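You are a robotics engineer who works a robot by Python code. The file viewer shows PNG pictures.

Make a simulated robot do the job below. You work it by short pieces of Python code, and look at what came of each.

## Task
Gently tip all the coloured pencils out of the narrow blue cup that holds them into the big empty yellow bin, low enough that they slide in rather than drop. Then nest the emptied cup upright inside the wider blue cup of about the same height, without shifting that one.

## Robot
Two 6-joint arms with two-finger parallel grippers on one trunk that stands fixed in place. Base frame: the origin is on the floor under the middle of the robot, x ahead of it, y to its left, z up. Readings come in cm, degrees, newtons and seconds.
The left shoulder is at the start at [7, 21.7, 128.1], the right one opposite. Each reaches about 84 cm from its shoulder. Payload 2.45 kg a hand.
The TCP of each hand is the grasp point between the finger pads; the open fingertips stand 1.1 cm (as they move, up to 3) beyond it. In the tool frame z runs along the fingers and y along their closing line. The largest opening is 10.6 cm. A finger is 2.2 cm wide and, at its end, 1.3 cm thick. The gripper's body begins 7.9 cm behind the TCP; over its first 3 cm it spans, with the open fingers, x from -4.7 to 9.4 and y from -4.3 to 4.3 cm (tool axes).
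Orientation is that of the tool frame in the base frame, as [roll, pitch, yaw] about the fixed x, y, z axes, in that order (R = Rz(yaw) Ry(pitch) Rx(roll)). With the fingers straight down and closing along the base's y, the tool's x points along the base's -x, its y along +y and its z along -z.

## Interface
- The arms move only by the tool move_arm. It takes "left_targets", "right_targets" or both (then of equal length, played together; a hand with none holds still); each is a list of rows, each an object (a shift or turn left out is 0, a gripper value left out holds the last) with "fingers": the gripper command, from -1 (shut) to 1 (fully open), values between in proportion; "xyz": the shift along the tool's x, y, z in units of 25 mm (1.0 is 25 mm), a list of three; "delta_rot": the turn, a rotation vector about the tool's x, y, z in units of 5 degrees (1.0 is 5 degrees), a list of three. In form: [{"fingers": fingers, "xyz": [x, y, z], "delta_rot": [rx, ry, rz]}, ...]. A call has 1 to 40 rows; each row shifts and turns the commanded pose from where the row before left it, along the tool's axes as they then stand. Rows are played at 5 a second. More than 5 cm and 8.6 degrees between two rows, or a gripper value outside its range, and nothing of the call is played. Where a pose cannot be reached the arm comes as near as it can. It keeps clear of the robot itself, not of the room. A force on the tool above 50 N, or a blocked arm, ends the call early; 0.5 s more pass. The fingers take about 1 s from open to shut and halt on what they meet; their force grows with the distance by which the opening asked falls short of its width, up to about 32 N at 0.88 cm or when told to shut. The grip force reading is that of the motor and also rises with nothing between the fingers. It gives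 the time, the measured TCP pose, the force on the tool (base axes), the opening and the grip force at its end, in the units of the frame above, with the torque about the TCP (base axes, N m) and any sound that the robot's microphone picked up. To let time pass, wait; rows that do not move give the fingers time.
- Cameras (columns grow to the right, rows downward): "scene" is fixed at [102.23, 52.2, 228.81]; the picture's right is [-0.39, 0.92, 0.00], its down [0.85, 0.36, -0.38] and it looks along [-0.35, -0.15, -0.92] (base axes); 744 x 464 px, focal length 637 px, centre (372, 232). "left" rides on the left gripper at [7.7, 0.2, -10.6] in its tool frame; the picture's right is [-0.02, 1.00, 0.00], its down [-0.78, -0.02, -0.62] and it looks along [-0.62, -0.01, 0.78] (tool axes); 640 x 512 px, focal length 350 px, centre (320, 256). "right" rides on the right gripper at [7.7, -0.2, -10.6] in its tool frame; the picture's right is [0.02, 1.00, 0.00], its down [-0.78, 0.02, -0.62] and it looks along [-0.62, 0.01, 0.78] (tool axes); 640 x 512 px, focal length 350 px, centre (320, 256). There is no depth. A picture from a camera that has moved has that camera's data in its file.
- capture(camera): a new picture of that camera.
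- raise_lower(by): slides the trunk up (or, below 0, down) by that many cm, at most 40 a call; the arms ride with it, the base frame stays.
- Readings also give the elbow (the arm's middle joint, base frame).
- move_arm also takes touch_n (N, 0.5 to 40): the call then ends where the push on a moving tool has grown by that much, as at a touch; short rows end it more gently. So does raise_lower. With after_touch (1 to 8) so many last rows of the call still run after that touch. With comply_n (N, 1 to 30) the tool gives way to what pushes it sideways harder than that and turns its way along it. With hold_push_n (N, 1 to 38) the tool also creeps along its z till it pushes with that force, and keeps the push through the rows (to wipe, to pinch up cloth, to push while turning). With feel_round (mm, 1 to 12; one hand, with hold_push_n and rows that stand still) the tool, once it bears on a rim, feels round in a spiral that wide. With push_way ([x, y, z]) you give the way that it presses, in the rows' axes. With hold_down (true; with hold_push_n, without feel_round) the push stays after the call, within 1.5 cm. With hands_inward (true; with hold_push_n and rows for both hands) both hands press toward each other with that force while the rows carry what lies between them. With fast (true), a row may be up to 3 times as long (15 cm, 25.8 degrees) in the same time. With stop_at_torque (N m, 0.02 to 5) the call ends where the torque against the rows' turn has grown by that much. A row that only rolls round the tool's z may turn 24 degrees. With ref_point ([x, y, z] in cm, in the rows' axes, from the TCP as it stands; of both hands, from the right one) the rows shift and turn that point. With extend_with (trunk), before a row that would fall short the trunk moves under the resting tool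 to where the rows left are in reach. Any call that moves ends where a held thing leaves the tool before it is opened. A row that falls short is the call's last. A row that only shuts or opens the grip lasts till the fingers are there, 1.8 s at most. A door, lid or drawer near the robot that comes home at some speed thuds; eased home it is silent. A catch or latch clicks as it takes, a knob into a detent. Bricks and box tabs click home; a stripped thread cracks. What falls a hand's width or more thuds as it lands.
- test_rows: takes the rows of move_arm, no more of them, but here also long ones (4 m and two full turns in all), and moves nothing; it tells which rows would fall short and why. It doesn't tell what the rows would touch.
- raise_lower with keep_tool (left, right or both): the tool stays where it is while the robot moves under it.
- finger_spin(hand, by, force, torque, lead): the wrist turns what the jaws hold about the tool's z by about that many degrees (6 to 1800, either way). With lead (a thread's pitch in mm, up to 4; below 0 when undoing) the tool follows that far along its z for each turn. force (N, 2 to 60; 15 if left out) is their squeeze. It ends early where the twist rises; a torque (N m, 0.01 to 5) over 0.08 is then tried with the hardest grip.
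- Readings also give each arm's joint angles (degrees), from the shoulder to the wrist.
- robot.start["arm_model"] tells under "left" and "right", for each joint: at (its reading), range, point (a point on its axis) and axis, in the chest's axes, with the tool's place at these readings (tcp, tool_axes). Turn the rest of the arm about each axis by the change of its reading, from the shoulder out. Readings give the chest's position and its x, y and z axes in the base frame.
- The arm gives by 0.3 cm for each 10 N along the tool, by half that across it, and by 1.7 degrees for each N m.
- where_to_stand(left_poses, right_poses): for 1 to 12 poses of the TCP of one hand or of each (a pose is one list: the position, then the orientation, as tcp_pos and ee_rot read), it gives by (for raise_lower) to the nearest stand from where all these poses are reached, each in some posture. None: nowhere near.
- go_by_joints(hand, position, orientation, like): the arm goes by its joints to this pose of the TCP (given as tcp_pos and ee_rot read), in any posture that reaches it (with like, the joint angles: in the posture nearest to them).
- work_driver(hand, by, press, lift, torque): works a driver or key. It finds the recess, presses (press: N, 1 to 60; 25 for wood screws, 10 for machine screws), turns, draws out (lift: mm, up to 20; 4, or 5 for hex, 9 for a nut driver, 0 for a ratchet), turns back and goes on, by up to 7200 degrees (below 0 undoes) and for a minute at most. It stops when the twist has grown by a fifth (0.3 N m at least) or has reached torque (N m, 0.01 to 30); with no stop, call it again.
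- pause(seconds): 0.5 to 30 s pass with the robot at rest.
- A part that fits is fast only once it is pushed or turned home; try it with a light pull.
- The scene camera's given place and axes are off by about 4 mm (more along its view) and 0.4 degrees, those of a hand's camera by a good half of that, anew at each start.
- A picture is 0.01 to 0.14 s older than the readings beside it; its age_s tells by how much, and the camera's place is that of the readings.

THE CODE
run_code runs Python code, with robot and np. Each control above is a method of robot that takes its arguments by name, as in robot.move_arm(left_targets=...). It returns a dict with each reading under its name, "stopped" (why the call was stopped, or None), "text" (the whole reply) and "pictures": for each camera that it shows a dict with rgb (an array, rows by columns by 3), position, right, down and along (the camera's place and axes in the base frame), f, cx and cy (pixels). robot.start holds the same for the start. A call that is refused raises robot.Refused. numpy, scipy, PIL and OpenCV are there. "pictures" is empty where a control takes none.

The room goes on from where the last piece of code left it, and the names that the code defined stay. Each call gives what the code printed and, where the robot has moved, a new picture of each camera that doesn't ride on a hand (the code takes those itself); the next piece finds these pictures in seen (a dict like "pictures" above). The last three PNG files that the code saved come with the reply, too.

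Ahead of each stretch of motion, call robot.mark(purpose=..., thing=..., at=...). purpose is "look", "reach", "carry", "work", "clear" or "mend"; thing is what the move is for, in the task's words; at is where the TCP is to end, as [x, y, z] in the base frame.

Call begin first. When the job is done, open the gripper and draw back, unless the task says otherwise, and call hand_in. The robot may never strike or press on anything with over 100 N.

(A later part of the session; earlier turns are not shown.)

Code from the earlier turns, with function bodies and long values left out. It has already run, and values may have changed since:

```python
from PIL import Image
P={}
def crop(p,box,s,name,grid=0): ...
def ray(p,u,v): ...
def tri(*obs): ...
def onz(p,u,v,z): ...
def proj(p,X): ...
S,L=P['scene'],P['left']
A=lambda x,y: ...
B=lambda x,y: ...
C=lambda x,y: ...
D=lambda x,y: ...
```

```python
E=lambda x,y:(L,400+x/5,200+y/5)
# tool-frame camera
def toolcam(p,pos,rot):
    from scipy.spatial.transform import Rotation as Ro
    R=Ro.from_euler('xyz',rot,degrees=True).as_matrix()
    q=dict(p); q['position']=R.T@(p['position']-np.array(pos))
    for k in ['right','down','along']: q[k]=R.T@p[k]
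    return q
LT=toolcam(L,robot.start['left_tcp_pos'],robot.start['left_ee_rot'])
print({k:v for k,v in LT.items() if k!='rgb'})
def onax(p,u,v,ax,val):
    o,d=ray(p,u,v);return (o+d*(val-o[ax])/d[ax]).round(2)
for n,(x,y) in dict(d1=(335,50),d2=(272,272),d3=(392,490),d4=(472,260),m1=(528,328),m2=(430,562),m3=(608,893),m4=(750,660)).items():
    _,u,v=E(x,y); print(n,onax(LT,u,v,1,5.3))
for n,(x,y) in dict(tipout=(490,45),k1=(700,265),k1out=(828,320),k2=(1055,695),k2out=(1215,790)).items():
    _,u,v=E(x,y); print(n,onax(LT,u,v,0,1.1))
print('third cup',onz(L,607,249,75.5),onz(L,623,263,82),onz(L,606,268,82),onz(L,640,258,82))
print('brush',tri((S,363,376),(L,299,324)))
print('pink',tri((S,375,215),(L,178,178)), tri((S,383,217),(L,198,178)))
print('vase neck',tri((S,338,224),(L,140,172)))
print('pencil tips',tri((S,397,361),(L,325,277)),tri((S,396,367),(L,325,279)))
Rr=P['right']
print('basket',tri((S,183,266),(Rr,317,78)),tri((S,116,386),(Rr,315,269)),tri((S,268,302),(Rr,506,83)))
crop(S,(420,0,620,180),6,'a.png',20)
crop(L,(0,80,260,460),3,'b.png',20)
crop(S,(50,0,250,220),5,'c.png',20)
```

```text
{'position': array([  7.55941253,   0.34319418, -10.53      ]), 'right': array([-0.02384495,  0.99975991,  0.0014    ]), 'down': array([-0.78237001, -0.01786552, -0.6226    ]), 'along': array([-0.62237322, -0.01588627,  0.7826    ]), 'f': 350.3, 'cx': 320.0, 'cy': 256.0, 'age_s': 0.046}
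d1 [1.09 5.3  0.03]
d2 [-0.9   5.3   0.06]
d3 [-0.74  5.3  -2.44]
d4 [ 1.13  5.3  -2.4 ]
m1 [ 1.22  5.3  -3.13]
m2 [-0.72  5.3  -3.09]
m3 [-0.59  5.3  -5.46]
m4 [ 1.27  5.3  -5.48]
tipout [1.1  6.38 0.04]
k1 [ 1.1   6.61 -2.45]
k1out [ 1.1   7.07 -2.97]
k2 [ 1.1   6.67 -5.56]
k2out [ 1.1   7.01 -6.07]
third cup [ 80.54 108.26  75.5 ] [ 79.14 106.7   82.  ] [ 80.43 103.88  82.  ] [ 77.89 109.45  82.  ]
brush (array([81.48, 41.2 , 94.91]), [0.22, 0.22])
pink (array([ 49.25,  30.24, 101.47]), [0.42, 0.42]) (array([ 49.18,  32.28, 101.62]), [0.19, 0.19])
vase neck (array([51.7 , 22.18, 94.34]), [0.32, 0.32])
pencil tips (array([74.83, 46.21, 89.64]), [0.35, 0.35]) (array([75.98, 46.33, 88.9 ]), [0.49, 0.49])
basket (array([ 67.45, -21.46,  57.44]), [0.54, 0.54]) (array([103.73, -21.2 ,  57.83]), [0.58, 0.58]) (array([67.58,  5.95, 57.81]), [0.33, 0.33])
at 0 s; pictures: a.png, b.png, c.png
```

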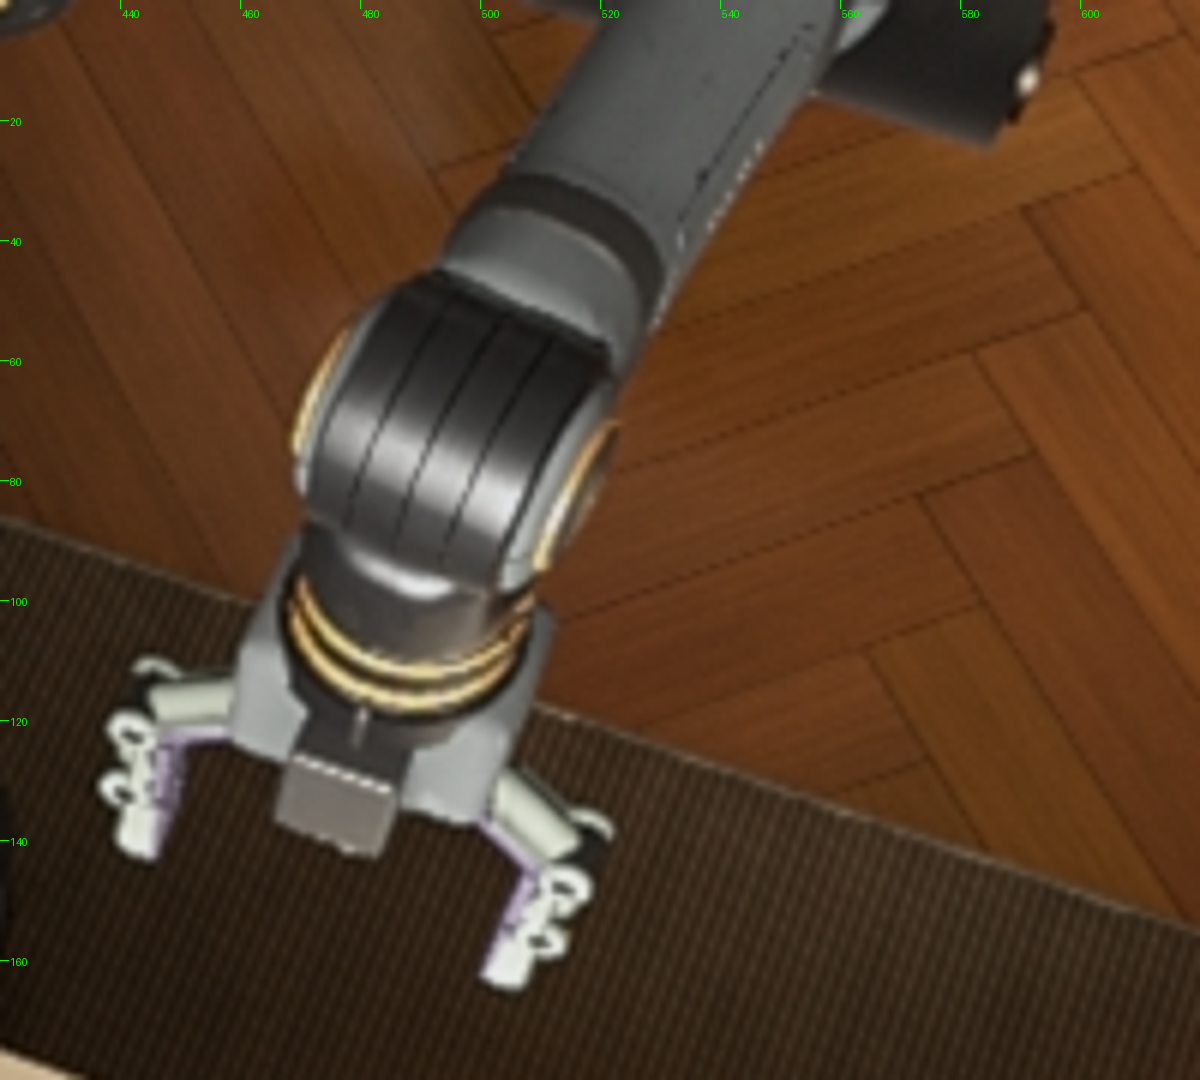

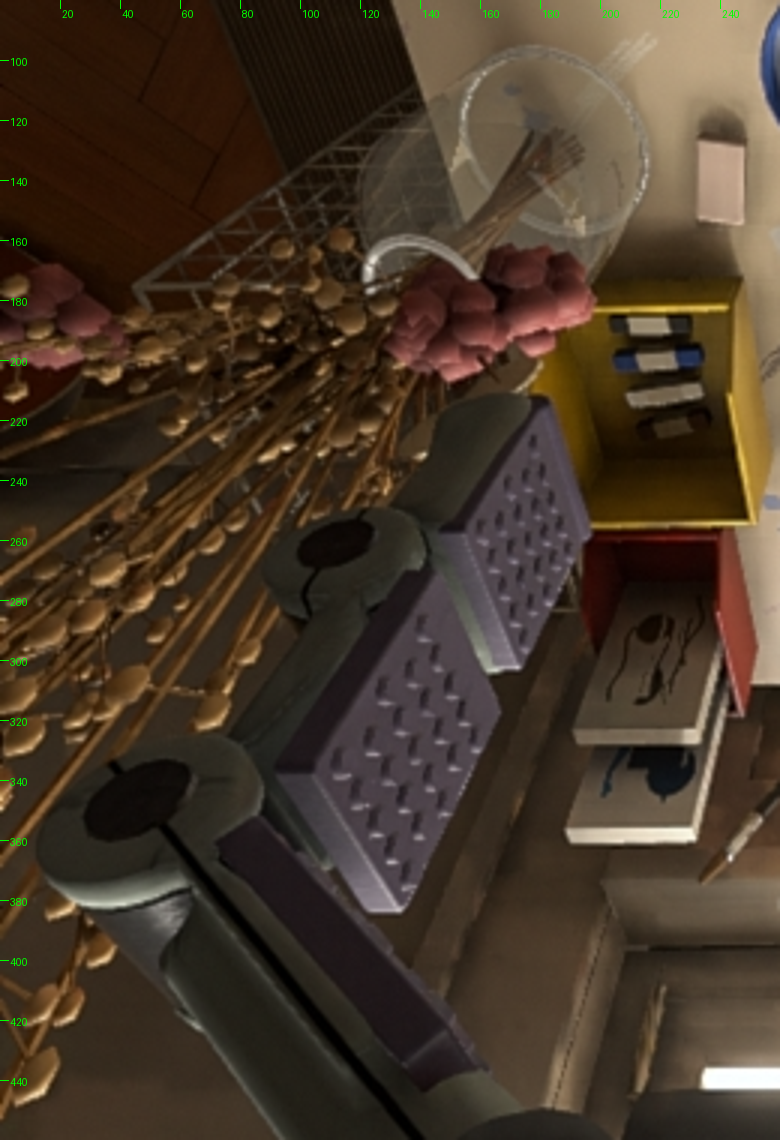

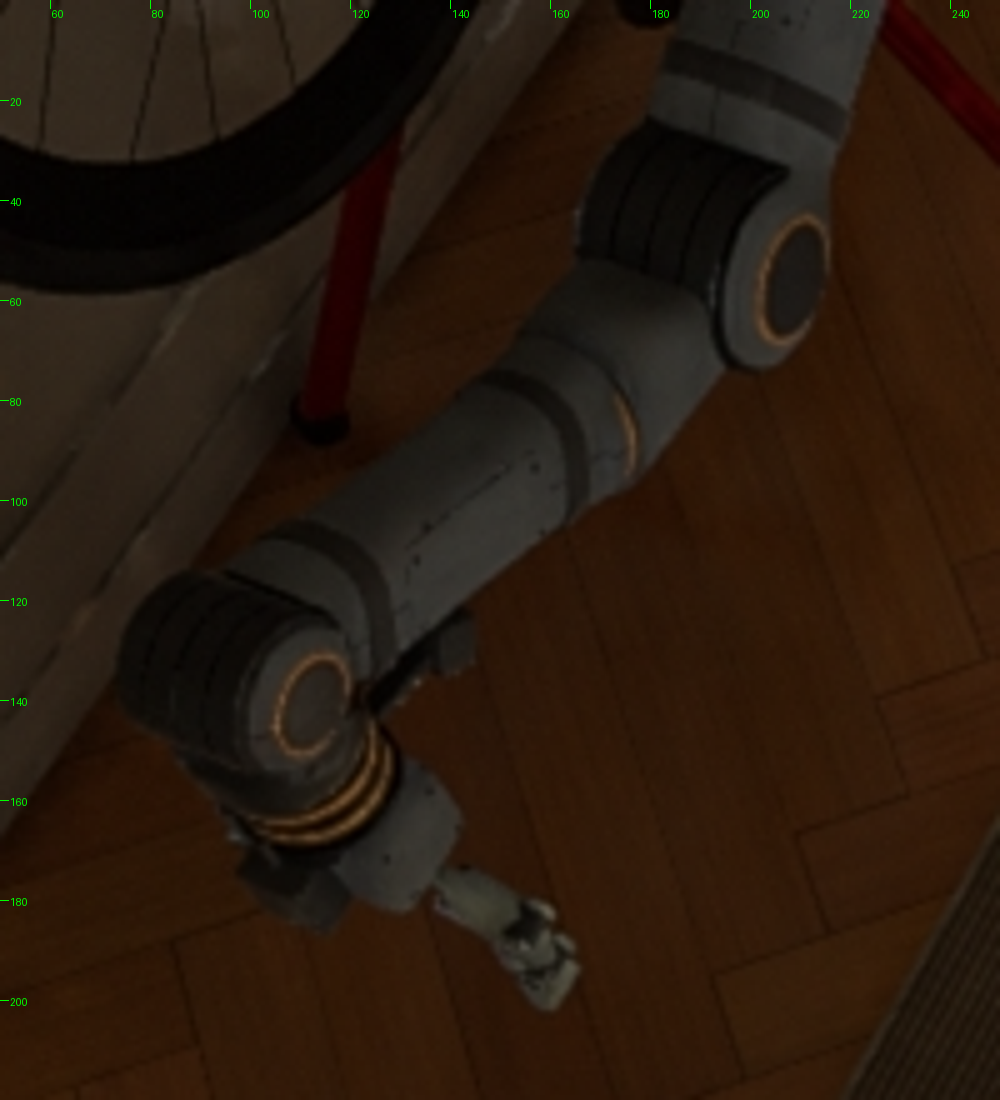

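```python
from scipy.spatial.transform import Rotation as Ro, Slerp
from scipy.optimize import least_squares
from scipy.ndimage import map_coordinates, gaussian_filter
from PIL import ImageDraw
def circ(c,r,n=72):
    t=np.linspace(0,2*np.pi,n,endpoint=False)
    return np.array(c)+r*np.stack([np.cos(t),np.sin(t),0*t],1)
def overlay(p,box,s,name,curves,pts=()):
    im=Image.fromarray(p['rgb']).crop(box); im=im.resize((im.width*s,im.height*s),Image.BICUBIC)
    d=ImageDraw.Draw(im)
    for X in curves:
        uv=(proj(p,X)-box[:2])*s
        for u,v in uv: d.ellipse([u-1.2,v-1.2,u+1.2,v+1.2],fill=(255,0,255))
    if name: im.save(name)
    return im
def seg(a,b,n=25): return np.linspace(a,b,n)
# radii by the left camera
for z in (84.8,85.3,85.8):
    print(z,'wide',onz(*A(135,252),z),onz(*A(388,252),z),onz(*A(262,121),z),onz(*A(262,385),z))
    print(z,'narrow',onz(*A(246,912),z),onz(*A(407,912),z),onz(*A(326,851),z),onz(*A(326,973),z))
for z in (75.3,75.8):
    print('base near',onz(*A(332,741),z),onz(*A(275,97),z))
print('scene narrow',np.linalg.norm(onz(*C(128,1022),85.7)-onz(*C(376,1022),85.7)),'wide',np.linalg.norm(onz(*C(439,227),84.8)-onz(*C(701,227),84.8)))
print('scene base far', onz(*C(252,1180),75.6),onz(*C(252,1024),85.7), onz(*C(555,414),76.1),onz(*C(570,227),84.8))
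am=robot.start['arm_model']['left']
PT=np.array(am['point']);AX=np.array(am['axis']);Q0=np.array(am['at']);RNG=np.array(am['range'])
TCP0=np.array(am['tcp']);R0=np.array(am['tool_axes']).T
CH=np.array(robot.start['chest position']);CR=np.array(robot.start['chest axes']).T
def fk(q,dz=0):
    R=np.eye(3);t=np.zeros(3);pts=[]
    for i in range(7):
        pts.append(R@PT[i]+t)
        if i==2: continue
        Ri=Ro.from_rotvec(AX[i]/np.linalg.norm(AX[i])*np.radians(q[i]-Q0[i])).as_matrix()
        t=t+R@(PT[i]-Ri@PT[i]);R=R@Ri
    W=lambda x:CR@x+CH+[0,0,dz]
    return W(R@TCP0+t),CR@R@R0,np.array([W(x) for x in pts])
print(fk(Q0))
IDX=[0,1,3,4,5,6]
def ik(p,R,q0,dz=0):
    def f(x):
        q=np.zeros(7);q[IDX]=x
        a,b,_=fk(q,dz)
        return np.r_[a-p,20*Ro.from_matrix(R.T@b).as_rotvec()]
    x0=np.clip(np.array(q0,float)[IDX],RNG[IDX,0]+.01,RNG[IDX,1]-.01)
    s=least_squares(f,x0,bounds=(RNG[IDX,0],RNG[IDX,1]),max_nfev=60)
    q=np.zeros(7);q[IDX]=s.x
    return q,np.linalg.norm(s.fun)
def Rup(yaw,pitch):
    # camera up, fingers along yaw, pitched down
    z=np.array([np.cos(np.radians(pitch))*np.cos(np.radians(yaw)),np.cos(np.radians(pitch))*np.sin(np.radians(yaw)),-np.sin(np.radians(pitch))])
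    y=np.array([np.sin(np.radians(yaw)),-np.cos(np.radians(yaw)),0]);x=np.cross(y,z)
    return np.stack([x,y,z],1)
def Rdn(yaw,pitch): return Rup(yaw,pitch)@np.diag([-1,-1,1])
def allik(p,R,dz,n=14):
    rs=np.random.RandomState(0);out=[]
    for k in range(n):
        q,e=ik(np.array(p,float),R,rs.uniform(RNG[:,0],RNG[:,1]),dz)
        if e<0.05 and not any(np.abs(q-o).max()<2 for o in out): out.append(q)
    return out
np.set_printoptions(precision=2,suppress=True,linewidth=160)
for dz in (-10,-20):
  for nm,p,R in [('grasp',[75.3,41.8,85],Rup(-15,15)),('pour',[52,75,85],Rdn(0,45)),('nest',[45.5,41,86],Rup(-15,15))]:
    for q in allik(p,R,dz): print(dz,nm,q,'elbow',fk(q,dz)[2][3],'wrist',fk(q,dz)[2][5])
```

```text
84.8 wide [45.89 36.18 84.8 ] [46.08 45.15 84.8 ] [41.82 41.03 84.8 ] [50.71 40.29 84.8 ]
84.8 narrow [76.65 37.34 84.8 ] [76.81 45.24 84.8 ] [72.93 41.47 84.8 ] [80.8  41.04 84.8 ]
85.3 wide [45.76 36.28 85.3 ] [45.95 45.16 85.3 ] [41.73 41.08 85.3 ] [50.54 40.34 85.3 ]
85.3 narrow [76.22 37.42 85.3 ] [76.38 45.24 85.3 ] [72.54 41.51 85.3 ] [80.34 41.08 85.3 ]
85.8 wide [45.63 36.37 85.8 ] [45.82 45.16 85.8 ] [41.64 41.13 85.8 ] [50.36 40.4  85.8 ]
85.8 narrow [75.8 37.5 85.8] [75.96 45.25 85.8 ] [72.15 41.56 85.8 ] [79.87 41.13 85.8 ]
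base near [72.99 41.38 75.3 ] [42.74 40.72 75.3 ]
base near [72.66 41.42 75.8 ] [42.65 40.76 75.8 ]
scene narrow 7.941586743214482 wide 9.070832376358851
scene base far [78.94 43.4  75.6 ] [75.93 42.08 85.7 ] [49.64 42.99 76.1 ] [46.07 41.52 84.8 ]
(array([ 39.373862,  45.467624, 126.324587]), array([[-1.00001767e+00,  4.05580000e-04,  2.60000000e-03],
       [ 3.93160000e-04,  1.00000216e+00,  6.00000000e-04],
       [-2.60048000e-03,  5.98760000e-04, -1.00001983e+00]]), array([[  6.958698,  14.739496, 128.021965],
       [  6.958729,  21.639508, 128.023685],
       [  6.182741,  29.304932, 132.536942],
       [  7.297058,  47.178216, 143.582162],
       [ 17.674839,  48.331228, 146.058635],
       [ 39.311132,  45.453664, 148.025038],
       [ 39.334082,  45.457064, 142.524902]]))
-10 grasp [ 40.62  26.16   0.    34.25 -80.01  35.99 -88.72] elbow [26.6  34.76 99.68] wrist [55.05 47.23 90.61]
-10 grasp [ 40.56  26.15   0.    34.35  99.94 -35.96  91.36] elbow [26.58 34.76 99.66] wrist [55.05 47.22 90.62]
-20 grasp [  36.13   31.11    0.     57.56 -100.95   38.13  -56.37] elbow [24.38 37.02 89.19] wrist [55.06 47.23 90.62]
-20 grasp [ 36.1   31.09   0.    57.6   79.02 -38.12 123.66] elbow [24.37 37.01 89.18] wrist [55.05 47.22 90.61]
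-20 pour [ 44.58  63.74   0.    28.53  77.13 -66.91 -58.93] elbow [ 18.31  48.33 100.73] wrist [ 36.65  74.99 100.34]
at 0 s; pictures: none, as the robot has not moved
```

```python
for z in (76,90,100,105,110): 
    X=onz(S,378,203,z); print('white',X,proj(L,X))
Rz=lambda a:Ro.from_euler('z',a,degrees=True).as_matrix()
Ry=lambda a:Ro.from_euler('y',a,degrees=True).as_matrix()
def boxpts(lo,hi,st=0.6):
    g=[np.linspace(l,h,max(2,int((h-l)/st)+1)) for l,h in zip(lo,hi)]
    G=np.stack(np.meshgrid(*g,indexing='ij'),-1).reshape(-1,3)
    m=(np.isclose(G,lo)|np.isclose(G,hi)).any(1);return G[m]
def handpts(gap,adv):
    o=[]
    h=gap/2
    for sg in (1,-1):
        for lo,hi in [([-1.1,h,-1.5+adv],[1.1,h+1.35,1.1+adv]),([-1.2,h,-7.5+adv],[1.2,h+2.3,-1.2+adv])]:
            o.append(boxpts(lo,hi)*[1,sg,1])
    o.append(boxpts([-3,-4.5,-14],[3,4.5,-7.9],1))
    o.append(boxpts([-5.2,-1.8,-14],[-3,1.8,-7.9],1))
    o.append(boxpts([5,-2.4,-14],[10.3,2.4,-8.8],1))
    for z in np.arange(-26,-13,1.5): o.append(circ([0,0,z],4.6,24))
    return np.vstack(o)
HP=handpts(7.7,1.1)
def cuppts(r0=3.2,r1=3.9,h=10.1): return np.vstack([circ([0,0,-h*t],r1+(r0-r1)*t,36) for t in np.linspace(0,1,14)])
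CP=cuppts()
BIN=dict(o=np.array([36.95,75.0]),yaw=-2.8,L=20.3,W=14.5,z0=75.7,H=11.5,Hf=5.1,Ls=15.2)
def bin_clear(X):
    b=BIN;Y=(X-np.r_[b['o'],b['z0']])@Rz(b['yaw'])
    x,y,z=Y.T;y=np.abs(y)
    def bx(lo,hi):
        d=np.stack([np.maximum(l-v,v-h) for l,h,v in zip(lo,hi,(x,y,z))],1)
        return np.linalg.norm(np.maximum(d,0),axis=1)+np.minimum(d.max(1),0)
    w=b['W']/2
    n=np.array([b['H']-b['Hf'],b['L']-b['Ls']]);n/=np.linalg.norm(n)
    sl=(x-b['Ls'])*n[0]+(z-b['H'])*n[1]
    dy=np.maximum(w-.35-y,0)
    side=np.maximum(bx([0,w-.35,0],[b['L'],w+3,b['H']]),np.where(sl>0,np.hypot(sl,dy),-9))
    return dict(side=side.min(),back=bx([-3,-1,0],[.8,w,b['H']]).min(),front=bx([b['L']-.35,-1,0],[b['L'],w,b['Hf']]).min(),floor=(z-.4).min())
PG=20
def grip_tf(p=PG,dep=0.55,zc=0.6):
    Rct=Rdn(0,p); return Rct,np.array([0,0,-dep])-Rct[:,2]*zc
Rct,tct=grip_tf()
def pourpose(lip,psi,th,s):
    M=Rz(psi)@Ry(th);Rc=M@Rz(s);c=np.array(lip,float)-3.9*M[:,0]
    return c+Rc@tct,Rc@Rct,c,Rc
def check(lip,psi,th,s,q,dz=-20):
    p,R,c,Rc=pourpose(lip,psi,th,s)
    q,e=ik(p-[.35,.15,.3],R,q,dz)
    cl=bin_clear(np.vstack([HP@R.T+p,CP@Rc.T+c]))
    print(lip,psi,th,s,'tcp',p,'q',q.round(0),'e%.2f'%e,{k:round(float(v),1) for k,v in cl.items()})
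    return q
q,e=ik(np.array([75.4,41.6,85.3]),Rdn(-20,PG),[38,28,0,45,90,-37,-73],-20);print(q,e,fk(q,-20)[2][[3,5]])
qg=q.copy()
for k in [([57,66,97],120,0,-90),([51,75,94],140,35,-80),([48,75,89],160,65,-58),([47,75.5,85],177,90,-35),([47,75.3,82.5],177,100,-22),([47,75,80.5],177,110,-12),([48,74.7,80],177,120,-6),([53.5,74.5,80.3],177,125,-6),([53.5,74.5,80.3],177,135,-3)]:
    q=check(*k,q)
for yaw in (0,-20,-40):
  for z in (98,86.5):
    q,e=ik(np.array([45.5,41,z]),Rdn(yaw,PG),qg,-20);print(yaw,q,e,fk(q,-20)[2][[3,5]].ravel())
```

```text
white [35.34 25.72 76.  ] [179.77   9.7 ]
white [41.47 28.15 90.  ] [177.09  78.41]
white [ 45.85  29.88 100.  ] [174.52 143.47]
white [ 48.03  30.75 105.  ] [172.97 182.99]
white [ 50.22  31.61 110.  ] [171.1  228.82]
[ 41.47  31.4    0.    52.62  76.32 -47.17 -57.46] 6.07947674928306e-13 [[26.   37.15 90.96]
 [56.23 48.57 92.72]]
[57, 66, 97] 120 0 -90 tcp [58.46 62.34 96.66] q [ -7.  90.   0.  95.  24. -39.  73.] e1.36 {'side': 3.1, 'back': 13.4, 'front': 6.3, 'floor': 10.8}
[51, 75, 94] 140 35 -80 tcp [53.3  72.34 96.01] q [ -7.  90.   0.  85.  26. -45. 112.] e1.95 {'side': 2.5, 'back': 10.1, 'front': 5.4, 'floor': 10.0}
[48, 75, 89] 160 65 -58 tcp [49.8  73.84 92.66] q [ -2.  87.   0.  83.  39. -62. 143.] e0.00 {'side': 2.4, 'back': 7.5, 'front': 4.6, 'floor': 9.3}
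[47, 75.5, 85] 177 90 -35 tcp [47.33 75.16 89.36] q [ -4.  90.   0.  72.  64. -57. 162.] e0.57 {'side': 1.3, 'back': 6.1, 'front': 4.9, 'floor': 8.3}
[47, 75.3, 82.5] 177 100 -22 tcp [46.56 75.11 86.92] q [ -7.  90.   0.  62.  90. -50. 149.] e1.50 {'side': 0.6, 'back': 2.9, 'front': 4.0, 'floor': 6.4}
[47, 75, 80.5] 177 110 -12 tcp [45.8  74.95 84.8 ] q [-15.  90.   0.  53. 124. -45. 126.] e1.80 {'side': 0.2, 'back': -0.2, 'front': 3.8, 'floor': 4.4}
[48, 74.7, 80] 177 120 -6 tcp [46.07 74.74 84.04] q [-25.  90.   0.  49. 157. -43. 103.] e1.32 {'side': 0.4, 'back': -1.6, 'front': 4.3, 'floor': 3.9}
[53.5, 74.5, 80.3] 177 125 -6 tcp [51.22 74.56 84.15] q [  5.  75.   0.  48. 120. -44. 116.] e0.00 {'side': 0.4, 'back': -0.0, 'front': 1.8, 'floor': 4.2}
[53.5, 74.5, 80.3] 177 135 -3 tcp [50.59 74.62 83.7 ] q [  3.  72.   0.  43. 141. -45.  98.] e0.00 {'side': 0.4, 'back': -1.8, 'front': 2.3, 'floor': 4.2}
0 [ -3.12  89.99   0.   141.32  22.19 -74.69  76.48] 10.482676258866046 [  9.92  51.4  107.86  32.33  28.08 106.64]
0 [-41.13  84.64   0.   128.87 143.62  55.   -67.65] 7.904176161887322 [  7.37  51.27 103.98  28.77  33.42  87.52]
-20 [  7.64  89.99   0.    93.51 124.63 -57.49 -34.91] 13.019392505120507 [  9.9   51.4  108.42  41.96  52.38 112.72]
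-20 [-20.96  80.67   0.    88.98 164.   -37.56 -91.14] 10.92966324996751 [  8.    51.01 102.46  37.84  54.49  90.42]
-40 [ -3.97  89.99   0.    79.96 158.86 -69.46 -78.94] 8.775932016689202 [  9.92  51.4  107.82  41.06  59.93 105.65]
-40 [-18.94  81.2    0.    81.55 164.   -58.93 -98.03] 6.664556593216827 [  8.29  51.05 102.76  37.65  58.62  91.44]
at 0 s; pictures: none, as the robot has not moved
```

```python
acc=np.mean([robot.capture(camera='scene')['pictures']['scene']['rgb'].astype(float) for _ in range(6)],0)
S=dict(S,rgb=acc.round().astype(np.uint8))
SL=toolcam(S,robot.start['left_tcp_pos'],robot.start['left_ee_rot'])
SR=toolcam(S,robot.start['right_tcp_pos'],robot.start['right_ee_rot'])
F=lambda x,y:(420+x/6,y/6)
print('tips',onax(SL,*F(140,857),0,-1.1),onax(SL,*F(502,987),0,-1.1))
for xy in [(295,755),(397,793),(378,857),(277,820)]: print('block',onax(SL,*F(*xy),0,-4.7))
for xy in [(232,735),(475,822)]: print('body',onax(SL,*F(*xy),0,-2.2))
g=(255*(acc/255)**0.5).astype(np.uint8)
SRg=dict(SR,rgb=g)
def wire(lo,hi):
    o=[]
    import itertools
    cs=list(itertools.product(*zip(lo,hi)))
    for a in cs:
        for b in cs:
            if a<b and sum(x!=y for x,y in zip(a,b))==1:o.append(seg(a,b,12))
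    return o
overlay(SRg,(80,100,180,210),10,'a.png',[seg([7.7,-.2,-10.6],[7.7,-.2,-10.6]),seg([0,0,-21.7],[0,0,0]),seg([-1.1,6.6,1.1],[1.1,6.6,1.1]),seg([9.4,2,-7.9],[9.4,2,-10.9]),seg([-4.7,1.5,-7.9],[-4.7,1.5,-10.9])])
```

```text
tips [-1.1  -4.87  1.15] [-1.1   6.94  1.17]
block [ -4.7   -0.57 -12.7 ]
block [ -4.7    2.38 -12.6 ]
block [-4.7   2.4  -9.24]
block [-4.7  -0.6  -9.29]
body [-2.2  -2.76 -8.72]
body [-2.2   4.53 -8.65]
at 0 s; pictures: a.png
```

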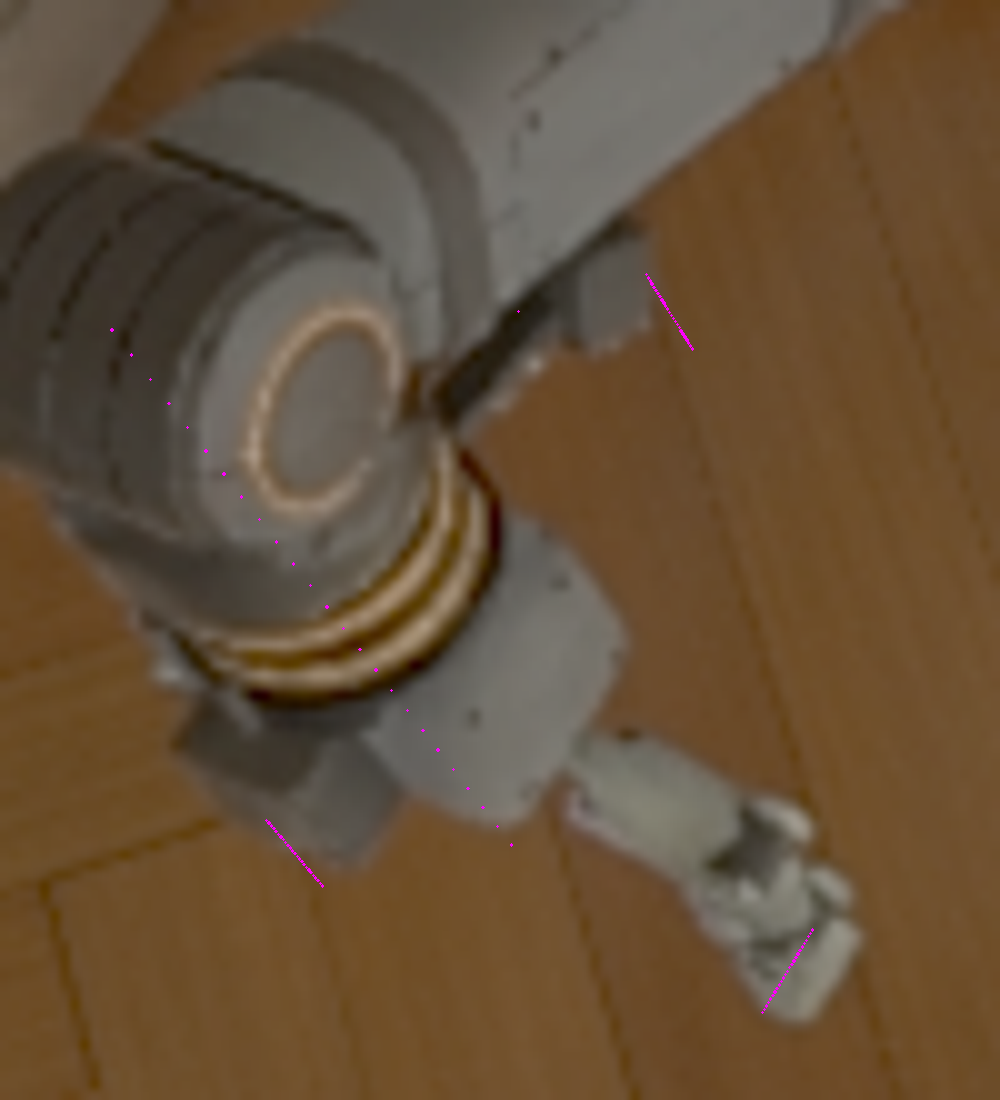

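```python
def handpts(gap,adv):
    o=[];h=gap/2
    for sg in (1,-1):
        for lo,hi in [([-1.1,h,-1.5+adv],[1.1,h+1.35,1.1+adv]),([-1.2,h,-7.5+adv],[1.2,h+2.3,-1.2+adv])]:
            o.append(boxpts(lo,hi)*[1,sg,1])
    o.append(boxpts([-2.6,-4.3,-14],[2.6,4.3,-7.9],1))
    o.append(boxpts([-4.8,-1.7,-13],[-2.6,1.7,-9.0],1))
    o.append(boxpts([6,-2.4,-14],[9.8,2.4,-9.6],1))
    for z in np.arange(-26,-13,1.5): o.append(circ([0,0,z],4.6 if z<-17.5 else 3.8,24))
    return np.vstack(o)
HP=handpts(7.7,1.1);HO=handpts(10.6,0)
DZ=-16;PG=13;YG=-22
Rct,tct=grip_tf(PG)
OFF=np.array([.35,.15,.3])
qs,e=ik(np.array([62,47.5,96])-OFF,Rdn(YG,42),[38,28,0,45,90,-37,-73],DZ);print(qs,e)
for t in np.linspace(0,1,11):
    q=Q0+(qs-Q0)*t;p,R,pts=fk(q,DZ);H=HO@R.T+p
    print(round(t,1),p,'z',R[:,2],'min y %.1f min z %.1f'%(H[:,1].min(),H[:,2].min()),'wrist',pts[5],'elbow',pts[3])
q=qs
for p,pi in [([68.5,44.3,86.8],PG+2),([75.4,41.6,85.3],PG),([72,44,94],PG)]:
    q,e=ik(np.array(p)-OFF,Rdn(YG,pi),q,DZ);print(q,e,fk(q,DZ)[2][[3,5]].ravel())
for k in [([65,58,96],120,0,-110),([57,70,94],135,30,-95),([51,74.5,90],155,62,-62),([49,75,86],175,90,-30),([48.5,74.8,83.5],177,100,-17),([48,74.5,81.5],177,110,-7),([48,74.3,81.3],177,120,0),([49,74.3,83],177,130,0),([53.5,74,80.3],177,120,0),([53.5,74,80.3],177,130,0)]:
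    q=check(*k,q,DZ)
print(robot.where_to_stand(left_poses=[[75.4,41.6,85.3]+list(Ro.from_matrix(Rdn(YG,PG)).as_euler('xyz',degrees=True))])['text'])
```

```text
[ 27.57  57.8    0.    81.37  77.59 -70.41 -29.22] 8.764275176826065e-11
0.0 [ 39.37  45.47 110.32] z [ 0.  0. -1.] min y 37.9 min z 109.2 wrist [ 39.31  45.45 132.03] elbow [  7.3   47.18 127.58]
0.1 [ 41.35  46.88 109.21] z [ 0.1  -0.04 -0.99] min y 39.3 min z 107.8 wrist [ 39.18  47.77 130.78] elbow [  7.39  48.7  124.74]
0.2 [ 43.38  48.12 108.  ] z [ 0.19 -0.08 -0.98] min y 40.6 min z 106.3 wrist [ 39.2   49.86 129.22] elbow [  7.7   49.9  121.79]
0.3 [ 45.47  49.15 106.68] z [ 0.28 -0.12 -0.95] min y 41.7 min z 104.8 wrist [ 39.4   51.67 127.36] elbow [  8.21  50.75 118.75]
0.4 [ 47.61  49.93 105.26] z [ 0.36 -0.15 -0.92] min y 42.5 min z 103.3 wrist [ 39.81  53.17 125.24] elbow [  8.94  51.25 115.69]
0.5 [ 49.81  50.43 103.75] z [ 0.43 -0.18 -0.88] min y 43.1 min z 101.7 wrist [ 40.43  54.3  122.93] elbow [  9.87  51.4  112.65]
0.6 [ 52.07  50.61 102.16] z [ 0.5  -0.2  -0.84] min y 43.3 min z 100.1 wrist [ 41.27  55.04 120.45] elbow [ 10.99  51.18 109.68]
0.7 [ 54.4   50.43 100.53] z [ 0.56 -0.23 -0.8 ] min y 43.2 min z 98.6 wrist [ 42.33  55.34 117.89] elbow [ 12.28  50.6  106.82]
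0.8 [56.77 49.84 98.88] z [ 0.61 -0.25 -0.76] min y 42.7 min z 97.0 wrist [ 43.6   55.17 115.28] elbow [ 13.72  49.68 104.12]
0.9 [59.2  48.83 97.26] z [ 0.65 -0.26 -0.71] min y 41.7 min z 95.5 wrist [ 45.06  54.53 112.7 ] elbow [ 15.28  48.41 101.61]
1.0 [61.65 47.35 95.7 ] z [ 0.69 -0.28 -0.67] min y 40.3 min z 94.1 wrist [ 46.69  53.39 110.22] elbow [16.92 46.82 99.34]
[ 22.26  41.55   0.    65.61 100.87 -41.81 -66.96] 2.6143094130249904e-14 [18.14 41.38 92.54 48.71 51.99 92.12]
[ 40.97  29.74   0.    41.46  96.75 -44.42 -81.26] 9.52339870292526e-12 [26.14 36.41 94.46 55.44 49.36 89.88]
[ 33.03  40.04   0.    63.42  92.2  -45.9  -59.33] 1.2635186985422247e-11 [21.86 40.79 94.54 52.04 51.76 98.58]
[65, 58, 96] 120 0 -110 tcp [66.37 54.52 95.58] q [ 12.  56.   0.  86.  39. -24.  16.] e0.00 {'side': 9.0, 'back': 18.3, 'front': 13.6, 'floor': 9.8}
[57, 70, 94] 135 30 -95 tcp [59.09 67.08 95.57] q [ -4.  72.   0.  86. -10. -30. 116.] e0.00 {'side': 4.9, 'back': 12.4, 'front': 6.2, 'floor': 9.5}
[51, 74.5, 90] 155 62 -62 tcp [52.89 73.05 93.49] q [ 17.  61.   0.  79.   9. -68. 126.] e0.00 {'side': 2.7, 'back': 10.3, 'front': 5.5, 'floor': 9.8}
[49, 75, 86] 175 90 -30 tcp [49.39 74.67 90.41] q [ 29.  64.   0.  62.  36. -77. 145.] e0.00 {'side': 1.7, 'back': 9.8, 'front': 5.7, 'floor': 9.6}
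[48.5, 74.8, 83.5] 177 100 -17 tcp [48.13 74.65 87.96] q [ 20.  71.   0.  57.  62. -69. 145.] e0.00 {'side': 0.8, 'back': 6.9, 'front': 4.7, 'floor': 7.4}
[48, 74.5, 81.5] 177 110 -7 tcp [46.86 74.49 85.85] q [  7.  77.   0.  52.  93. -58. 135.] e0.00 {'side': 0.4, 'back': 3.3, 'front': 4.3, 'floor': 5.4}
[48, 74.3, 81.3] 177 120 0 tcp [46.12 74.4  85.39] q [  2.  77.   0.  45. 116. -56. 119.] e0.00 {'side': 0.6, 'back': 1.5, 'front': 5.4, 'floor': 5.2}
[49, 74.3, 83] 177 130 0 tcp [46.44 74.43 86.7 ] q [-18.  84.   0.  47. 153. -47. 102.] e0.00 {'side': 0.6, 'back': 1.1, 'front': 7.1, 'floor': 6.9}
[53.5, 74, 80.3] 177 120 0 tcp [51.62 74.1  84.39] q [ 44.  61.   0.  23.  78. -66. 114.] e0.00 {'side': 0.6, 'back': 3.5, 'front': 1.5, 'floor': 4.2}
[53.5, 74, 80.3] 177 130 0 tcp [50.94 74.13 84.  ] q [ 26.  65.   0.  31. 105. -58. 108.] e0.00 {'side': 0.6, 'back': 0.8, 'front': 2.0, 'floor': 4.2}
by: -30.0
at 0 s; pictures: scene
```

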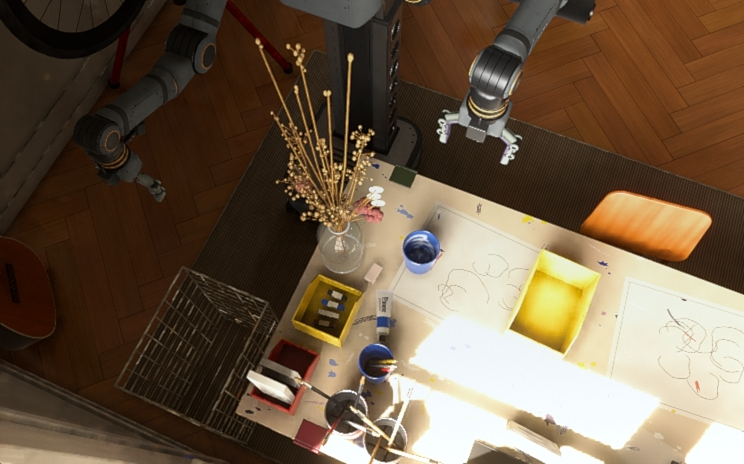

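```python
eul=lambda R:[float(v) for v in Ro.from_matrix(R).as_euler('xyz',degrees=True)]
def ws(p,R,dz):
    return robot.where_to_stand(left_poses=[[float(p[0]),float(p[1]),float(p[2]-dz)]+eul(R)])['text']
for dz in (-14,-16,-18,-20,-22):
    print(dz,'grasp',ws([75.6,41.6,85.0],Rdn(YG,PG),dz), [ws(*pourpose(*k)[:2],dz) for k in [([48,74.3,81.3],177,120,0),([49,74.3,83],177,130,0),([53.5,74,80.3],177,120,0),([53.5,74,80.3],177,120,-5)]])
for dz in (-16,-10,-5,0,5):
  for yaw in (10,0,-20,-40):
    r=[]
    for z in (97,86):
        q,e=ik(np.array([45.5,41,z])-OFF,Rdn(yaw,PG),[-20,50,0,100,90,-30,-70],dz);r.append((q.round(0),round(e,1)))
    print(dz,yaw,r)
```

```text
-14 grasp by: -20.0 ['by: None', 'by: None', 'by: None', 'by: None']
-16 grasp by: -20.0 ['by: None', 'by: None', 'by: None', 'by: None']
-18 grasp by: -20.0 ['by: None', 'by: None', 'by: None', 'by: None']
-20 grasp by: -20.0 ['by: None', 'by: None', 'by: None', 'by: None']
-22 grasp by: -10.0 ['by: 0.0', 'by: None', 'by: None', 'by: None']
-16 10 [(array([-30.,  62.,   0., 133., 140.,  55., -87.]), np.float64(8.6)), (array([-47.,  77.,   0., 126., 130.,  55., -60.]), np.float64(3.2))]
-16 0 [(array([-34.,  75.,   0., 132., 138.,  55., -74.]), np.float64(9.9)), (array([-53.,  86.,   0., 120., 117.,  55., -42.]), np.float64(4.4))]
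-16 -20 [(array([-12.,  81.,   0.,  84., 164., -50., -89.]), np.float64(13.1)), (array([ -22.,   68.,    0.,   88.,  164.,  -37., -104.]), np.float64(9.5))]
-16 -40 [(array([-10.,  81.,   0.,  78., 164., -68., -94.]), np.float64(8.4)), (array([ -20.,   70.,    0.,   80.,  164.,  -59., -108.]), np.float64(5.1))]
-10 10 [(array([-39.,  70.,   0., 129., 135.,  55., -73.]), np.float64(5.8)), (array([-51.,  76.,   0., 120., 123.,  49., -52.]), np.float64(0.0))]
-10 0 [(array([-46.,  81.,   0., 125., 124.,  55., -55.]), np.float64(7.1)), (array([-59.,  90.,   0., 115., 112.,  53., -33.]), np.float64(0.9))]
-10 -20 [(array([-18.,  74.,   0.,  86., 164., -43., -97.]), np.float64(11.4)), (array([-58.,  90.,   0., 101.,  73.,  46.,   0.]), np.float64(1.7))]
-10 -40 [(array([ -16.,   75.,    0.,   79.,  164.,  -63., -102.]), np.float64(6.9)), (array([ -24.,   65.,    0.,   80.,  164.,  -53., -114.]), np.float64(2.6))]
-5 10 [(array([-47.,  77.,   0., 126., 130.,  55., -60.]), np.float64(3.2)), (array([-40.,  48.,   0., 111., 110.,  28., -63.]), np.float64(0.0))]
-5 0 [(array([-53.,  86.,   0., 120., 117.,  55., -42.]), np.float64(4.4)), (array([-43.,  58.,   0., 108.,  91.,  25., -38.]), np.float64(0.0))]
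-5 -20 [(array([ -22.,   68.,    0.,   88.,  164.,  -37., -104.]), np.float64(9.5)), (array([-42.,  66.,   0.,  97.,  35.,  28.,  20.]), np.float64(0.0))]
-5 -40 [(array([ -20.,   70.,    0.,   80.,  164.,  -59., -108.]), np.float64(5.1)), (array([ -26.,   60.,    0.,   80.,  164.,  -49., -120.]), np.float64(0.1))]
0 10 [(array([-54.,  84.,   0., 122., 126.,  55., -48.]), np.float64(0.3)), (array([-34.,  36.,   0., 101.,  90.,  20., -52.]), np.float64(0.0))]
0 0 [(array([-58.,  90.,   0., 116., 113.,  54., -34.]), np.float64(1.5)), (array([-35.,  42.,   0.,  97.,  59.,  17., -17.]), np.float64(0.0))]
0 -20 [(array([-57.,  90.,   0., 101.,  72.,  47.,   1.]), np.float64(2.4)), (array([ -26.,   47.,    0.,   82.,  164.,  -33., -125.]), np.float64(2.0))]
0 -40 [(array([ -23.,   66.,    0.,   80.,  164.,  -54., -113.]), np.float64(3.0)), (array([ -17.,   48.,    0.,   69.,  150.,  -56., -118.]), np.float64(0.0))]
5 10 [(array([-41.,  52.,   0., 113., 113.,  31., -63.]), np.float64(0.0)), (array([-28.,  28.,   0.,  89.,  59.,  18., -28.]), np.float64(0.0))]
5 0 [(array([-45.,  62.,   0., 110.,  96.,  28., -39.]), np.float64(0.0)), (array([-28.,  33.,   0.,  85.,  25.,  19.,   8.]), np.float64(0.0))]
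5 -20 [(array([-46.,  71.,   0.,  98.,  46.,  30.,  13.]), np.float64(0.0)), (array([ -22.,   39.,    0.,   73.,  163.,  -37., -132.]), np.float64(0.0))]
5 -40 [(array([ -26.,   61.,    0.,   80.,  164.,  -50., -119.]), np.float64(0.6)), (array([  -7.,   40.,    0.,   54.,  141.,  -64., -121.]), np.float64(0.0))]
at 0 s; pictures: scene
```

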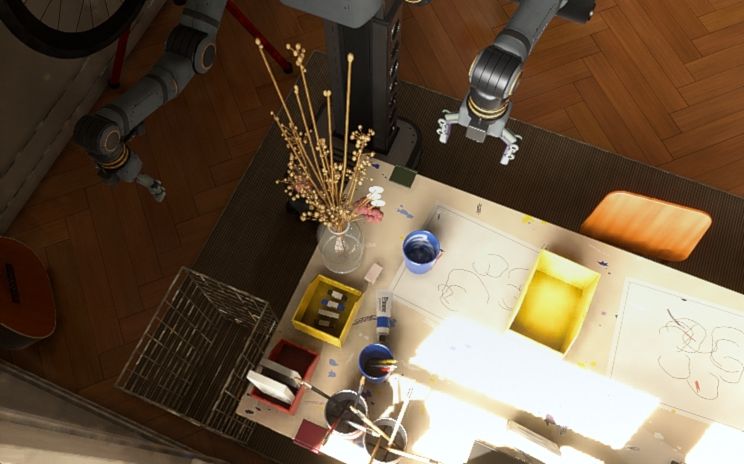

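```python
def row(p0,R0_,p1,R1,f=None):
    r=dict(xyz=[float(v) for v in R0_.T@(np.array(p1)-p0)/2.5],delta_rot=[float(v) for v in np.degrees(Ro.from_matrix(R0_.T@R1).as_rotvec())/5])
    if f is not None:r['fingers']=float(f)
    return r
def pose(r): return np.array(r['left_tcp_pos']),Ro.from_euler('xyz',r['left_ee_rot'],degrees=True).as_matrix()
p0,Rs0=pose(robot.start)
def tr(p,R,dz):
    return robot.test_rows(left_targets=[row(p0,Rs0,np.array(p)-[0,0,dz],R)])['text']
for dz in (-16,-19):
    print(dz,'grasp',tr([75.6,41.6,85.0],Rdn(YG,PG),dz))
    for k in [([48,74.3,81.3],177,120,0),([49,74.3,83],177,130,0),([53.5,74,80.3],177,120,0),([53.5,74,80.3],177,120,-5)]:
        print(k,tr(*pourpose(*k)[:2],dz))
```

```text
-16 grasp left hand would fall short: row 1 (row 1: joint 4 at its end (1 is at the shoulder); short by 17.2 cm and 31.0 degrees; another posture of the arm reaches the last pose; with extend_with the robot looks for a place from which the rows are in reach)
([48, 74.3, 81.3], 177, 120, 0) left hand would fall short: row 1 (row 1: the arm can't take that pose from this posture; short by 27.1 cm and 124.0 degrees; another posture of the arm reaches the last pose; with extend_with the robot looks for a place from which the rows are in reach)
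([49, 74.3, 83], 177, 130, 0) left hand would fall short: row 1 (row 1: the arm can't take that pose from this posture; short by 27.2 cm and 126.0 degrees; another posture of the arm reaches the last pose; with extend_with the robot looks for a place from which the rows are in reach)
([53.5, 74, 80.3], 177, 120, 0) left hand would fall short: row 1 (row 1: joint 4 at its end (1 is at the shoulder); short by 11.7 cm and 50.0 degrees; another posture of the arm reaches the last pose; with extend_with the robot looks for a place from which the rows are in reach)
([53.5, 74, 80.3], 177, 120, -5) left hand would fall short: row 1 (row 1: the arm can't take that pose from this posture; short by 25.1 cm and 111.0 degrees; another posture of the arm reaches the last pose; with extend_with the robot looks for a place from which the rows are in reach)
-19 grasp left hand would fall short: row 1 (row 1: joint 4 at its end (1 is at the shoulder); short by 16.1 cm and 30.0 degrees; another posture of the arm reaches the last pose; with extend_with the robot looks for a place from which the rows are in reach)
([48, 74.3, 81.3], 177, 120, 0) left hand would fall short: row 1 (row 1: the arm can't take that pose from this posture; short by 25.2 cm and 120.0 degrees; another posture of the arm reaches the last pose; with extend_with the robot looks for a place from which the rows are in reach)
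([49, 74.3, 83], 177, 130, 0) left hand would fall short: row 1 (row 1: the arm can't take that pose from this posture; short by 23.5 cm and 116.0 degrees; the last pose is in reach with the trunk moved by 5.0 cm; with extend_with the robot looks for a place from which the rows are in reach)
([53.5, 74, 80.3], 177, 120, 0) left hand would fall short: row 1 (row 1: joint 4 at its end (1 is at the shoulder); short by 10.0 cm and 45.0 degrees; another posture of the arm reaches the last pose; with extend_with the robot looks for a place from which the rows are in reach)
([53.5, 74, 80.3], 177, 120, -5) left hand would fall short: row 1 (row 1: the arm can't take that pose from this posture; short by 20.9 cm and 96.0 degrees; another posture of the arm reaches the last pose; with extend_with the robot looks for a place from which the rows are in reach)
at 0 s; pictures: scene
```

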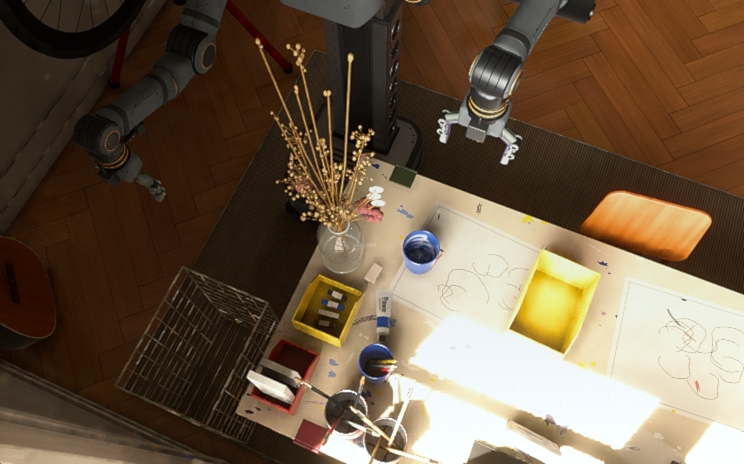

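```python
robot.mark(purpose='reach',thing='narrow blue cup with the coloured pencils',at=[75.4,41.6,85.3])
r=robot.raise_lower(by=-16);print(r['text'])
L2=robot.capture(camera='left')['pictures']['left']
crop(L2,(0,0,640,512),2,'a.png',40)
```

```text
t: 2.4
left_tcp_pos: [39.83, 45.6, 110.77]
left_ee_rot: [-179.9, -0.1, 180.0]
left_wrist_force: [1.1, -0.5, 0.1]
left_moment: [0.04, 0.02, -0.06]
left_finger_gap: 10.6
left_finger_force: 0.2
left_joint angles: [9.5, 121.3, 0.0, 98.5, 122.2, -94.8, 7.3]
left_elbow: [7.11, 46.96, 127.73]
right_tcp_pos: [64.1, -21.56, 86.81]
right_ee_rot: [-179.9, -0.2, -180.0]
right_wrist_force: [-0.2, 0.0, -0.6]
right_moment: [-0.02, 0.02, 0.02]
right_finger_gap: 10.6
right_finger_force: 0.0
right_joint angles: [55.5, 0.0, 0.0, 58.9, -0.1, -114.3, 0.0]
right_elbow: [33.12, -21.64, 97.63]
trunk travel left (down, up): [-59.3, 34.7]
chest position: [0.28, 0.08, 112.49]
chest axes: [[1.0, 0.0, -0.0034], [0.0, 1.0, -0.001], [0.0034, 0.001, 1.0]]
at 2 s; pictures: scene, a.png
```

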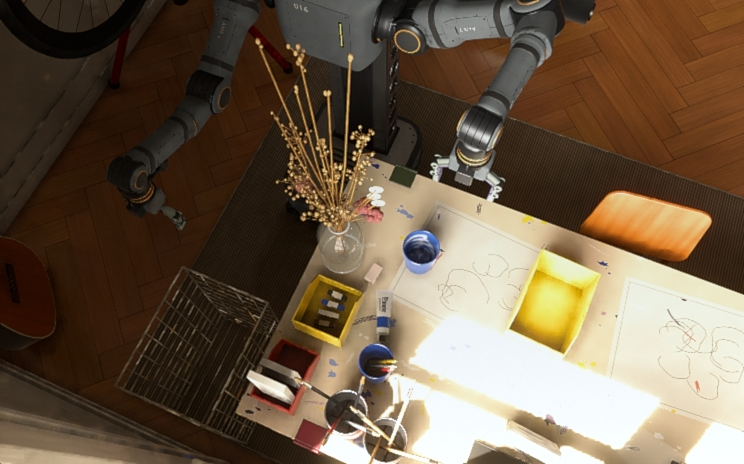

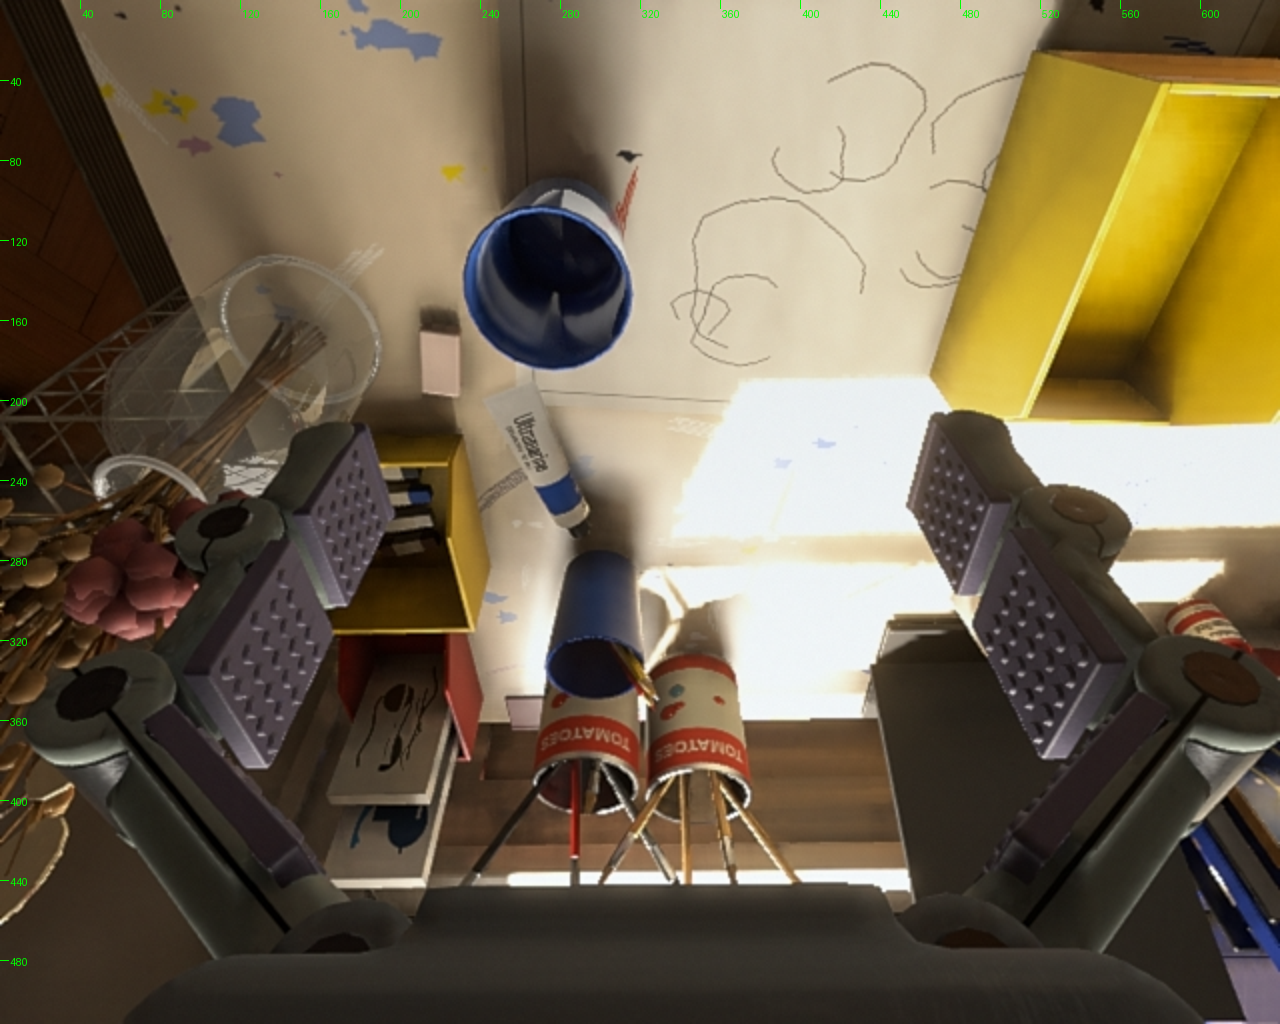

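```python
def edge_pts(p,X,cen,w=3.0,sig=0.6,fn=None):
    # outermost blue->non-blue edge along the normal of the projected curve
    im=p['rgb'].astype(float)
    f=fn(im) if fn else im[...,0]
    f=gaussian_filter(f,sig)
    uv=proj(p,X);c=proj(p,cen);out=[]
    T=np.roll(uv,-1,0)-np.roll(uv,1,0);N=np.stack([T[:,1],-T[:,0]],1);N/=np.linalg.norm(N,axis=1)[:,None]
    N*=np.sign(((uv-c)*N).sum(1))[:,None]
    s=np.arange(-w,w+.01,.1)
    for a,n in zip(uv,N):
        q=a+s[:,None]*n
        v=map_coordinates(f,[q[:,1]-.5,q[:,0]-.5],order=3);g=np.gradient(v);k=g.argmax()
        out.append(np.r_[q[k],g[k]*10])
    return np.array(out)
def fit_rim(views,c,r,it=3,fn=None,thr=8):
    x=np.r_[c,r]
    for _ in range(it):
        E_=[edge_pts(p,circ(x[:3],x[3]),x[:3],2.5,fn=fn) for p in views]
        def f(x):
            o=[]
            for p,e in zip(views,E_):
                for u,v,g in e:
                    if g<thr: continue
                    O,d=ray(p,u,v);X=O+d*(x[2]-O[2])/d[2];o.append(np.linalg.norm(X[:2]-x[:2])-x[3])
            return np.array(o)
        s=least_squares(f,x,loss='cauchy',f_scale=0.04);x=s.x
    return x,np.median(np.abs(s.fun))
W,e=fit_rim([L,L2],[46.1,40.7,85],4.45);print(W,e)
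G=lambda x,y:(L2,x/2,y/2)
print('yellow',tri(A(108,87),G(452,172)),'black',tri(A(382,60),G(629,156)),'dot',tri(A(450,768),G(667,560)),'blue',tri(A(152,830),G(493,598)),'blue2',tri(B(535,58),G(1190,45)))
print('bin tl',tri(B(412,113),G(1165,84)),'bl',tri(B(243,70),G(1033,51)),'fl',tri(B(82,735),G(931,377)))
print('narrow',tri(A(326,912),G(596,667)))
overlay(L2,(220,80,330,195),9,'a.png',[circ(W[:3],W[3]),circ([W[0],W[1],75.8],3.55)])
overlay(L2,(260,265,340,365),10,'b.png',[circ([76,41.4,85.7],3.9),circ([76,41.4,75.7],3.2)])
crop(L2,(450,10,640,230),5,'c.png',20)
```

```text
[46.71 40.49 83.03  4.65] 0.025803302828812047
yellow (array([42.76, 33.6 , 72.13]), [0.01, 0.01]) black (array([41.96, 44.99, 72.7 ]), [0.07, 0.07]) dot (array([77.66, 47.63, 71.22]), [0.08, 0.08]) blue (array([79.74, 30.82, 73.88]), [0.06, 0.06]) blue2 (array([36.59, 75.45, 76.03]), [0.06, 0.06])
bin tl (array([36.7 , 67.04, 88.27]), [0.05, 0.05]) bl (array([36.74, 67.36, 75.46]), [0.07, 0.07]) fl (array([56.58, 66.47, 75.23]), [0.1, 0.1])
narrow (array([76.71, 41.35, 84.83]), [0.09, 0.09])
at 2 s; pictures: a.png, b.png, c.png
```

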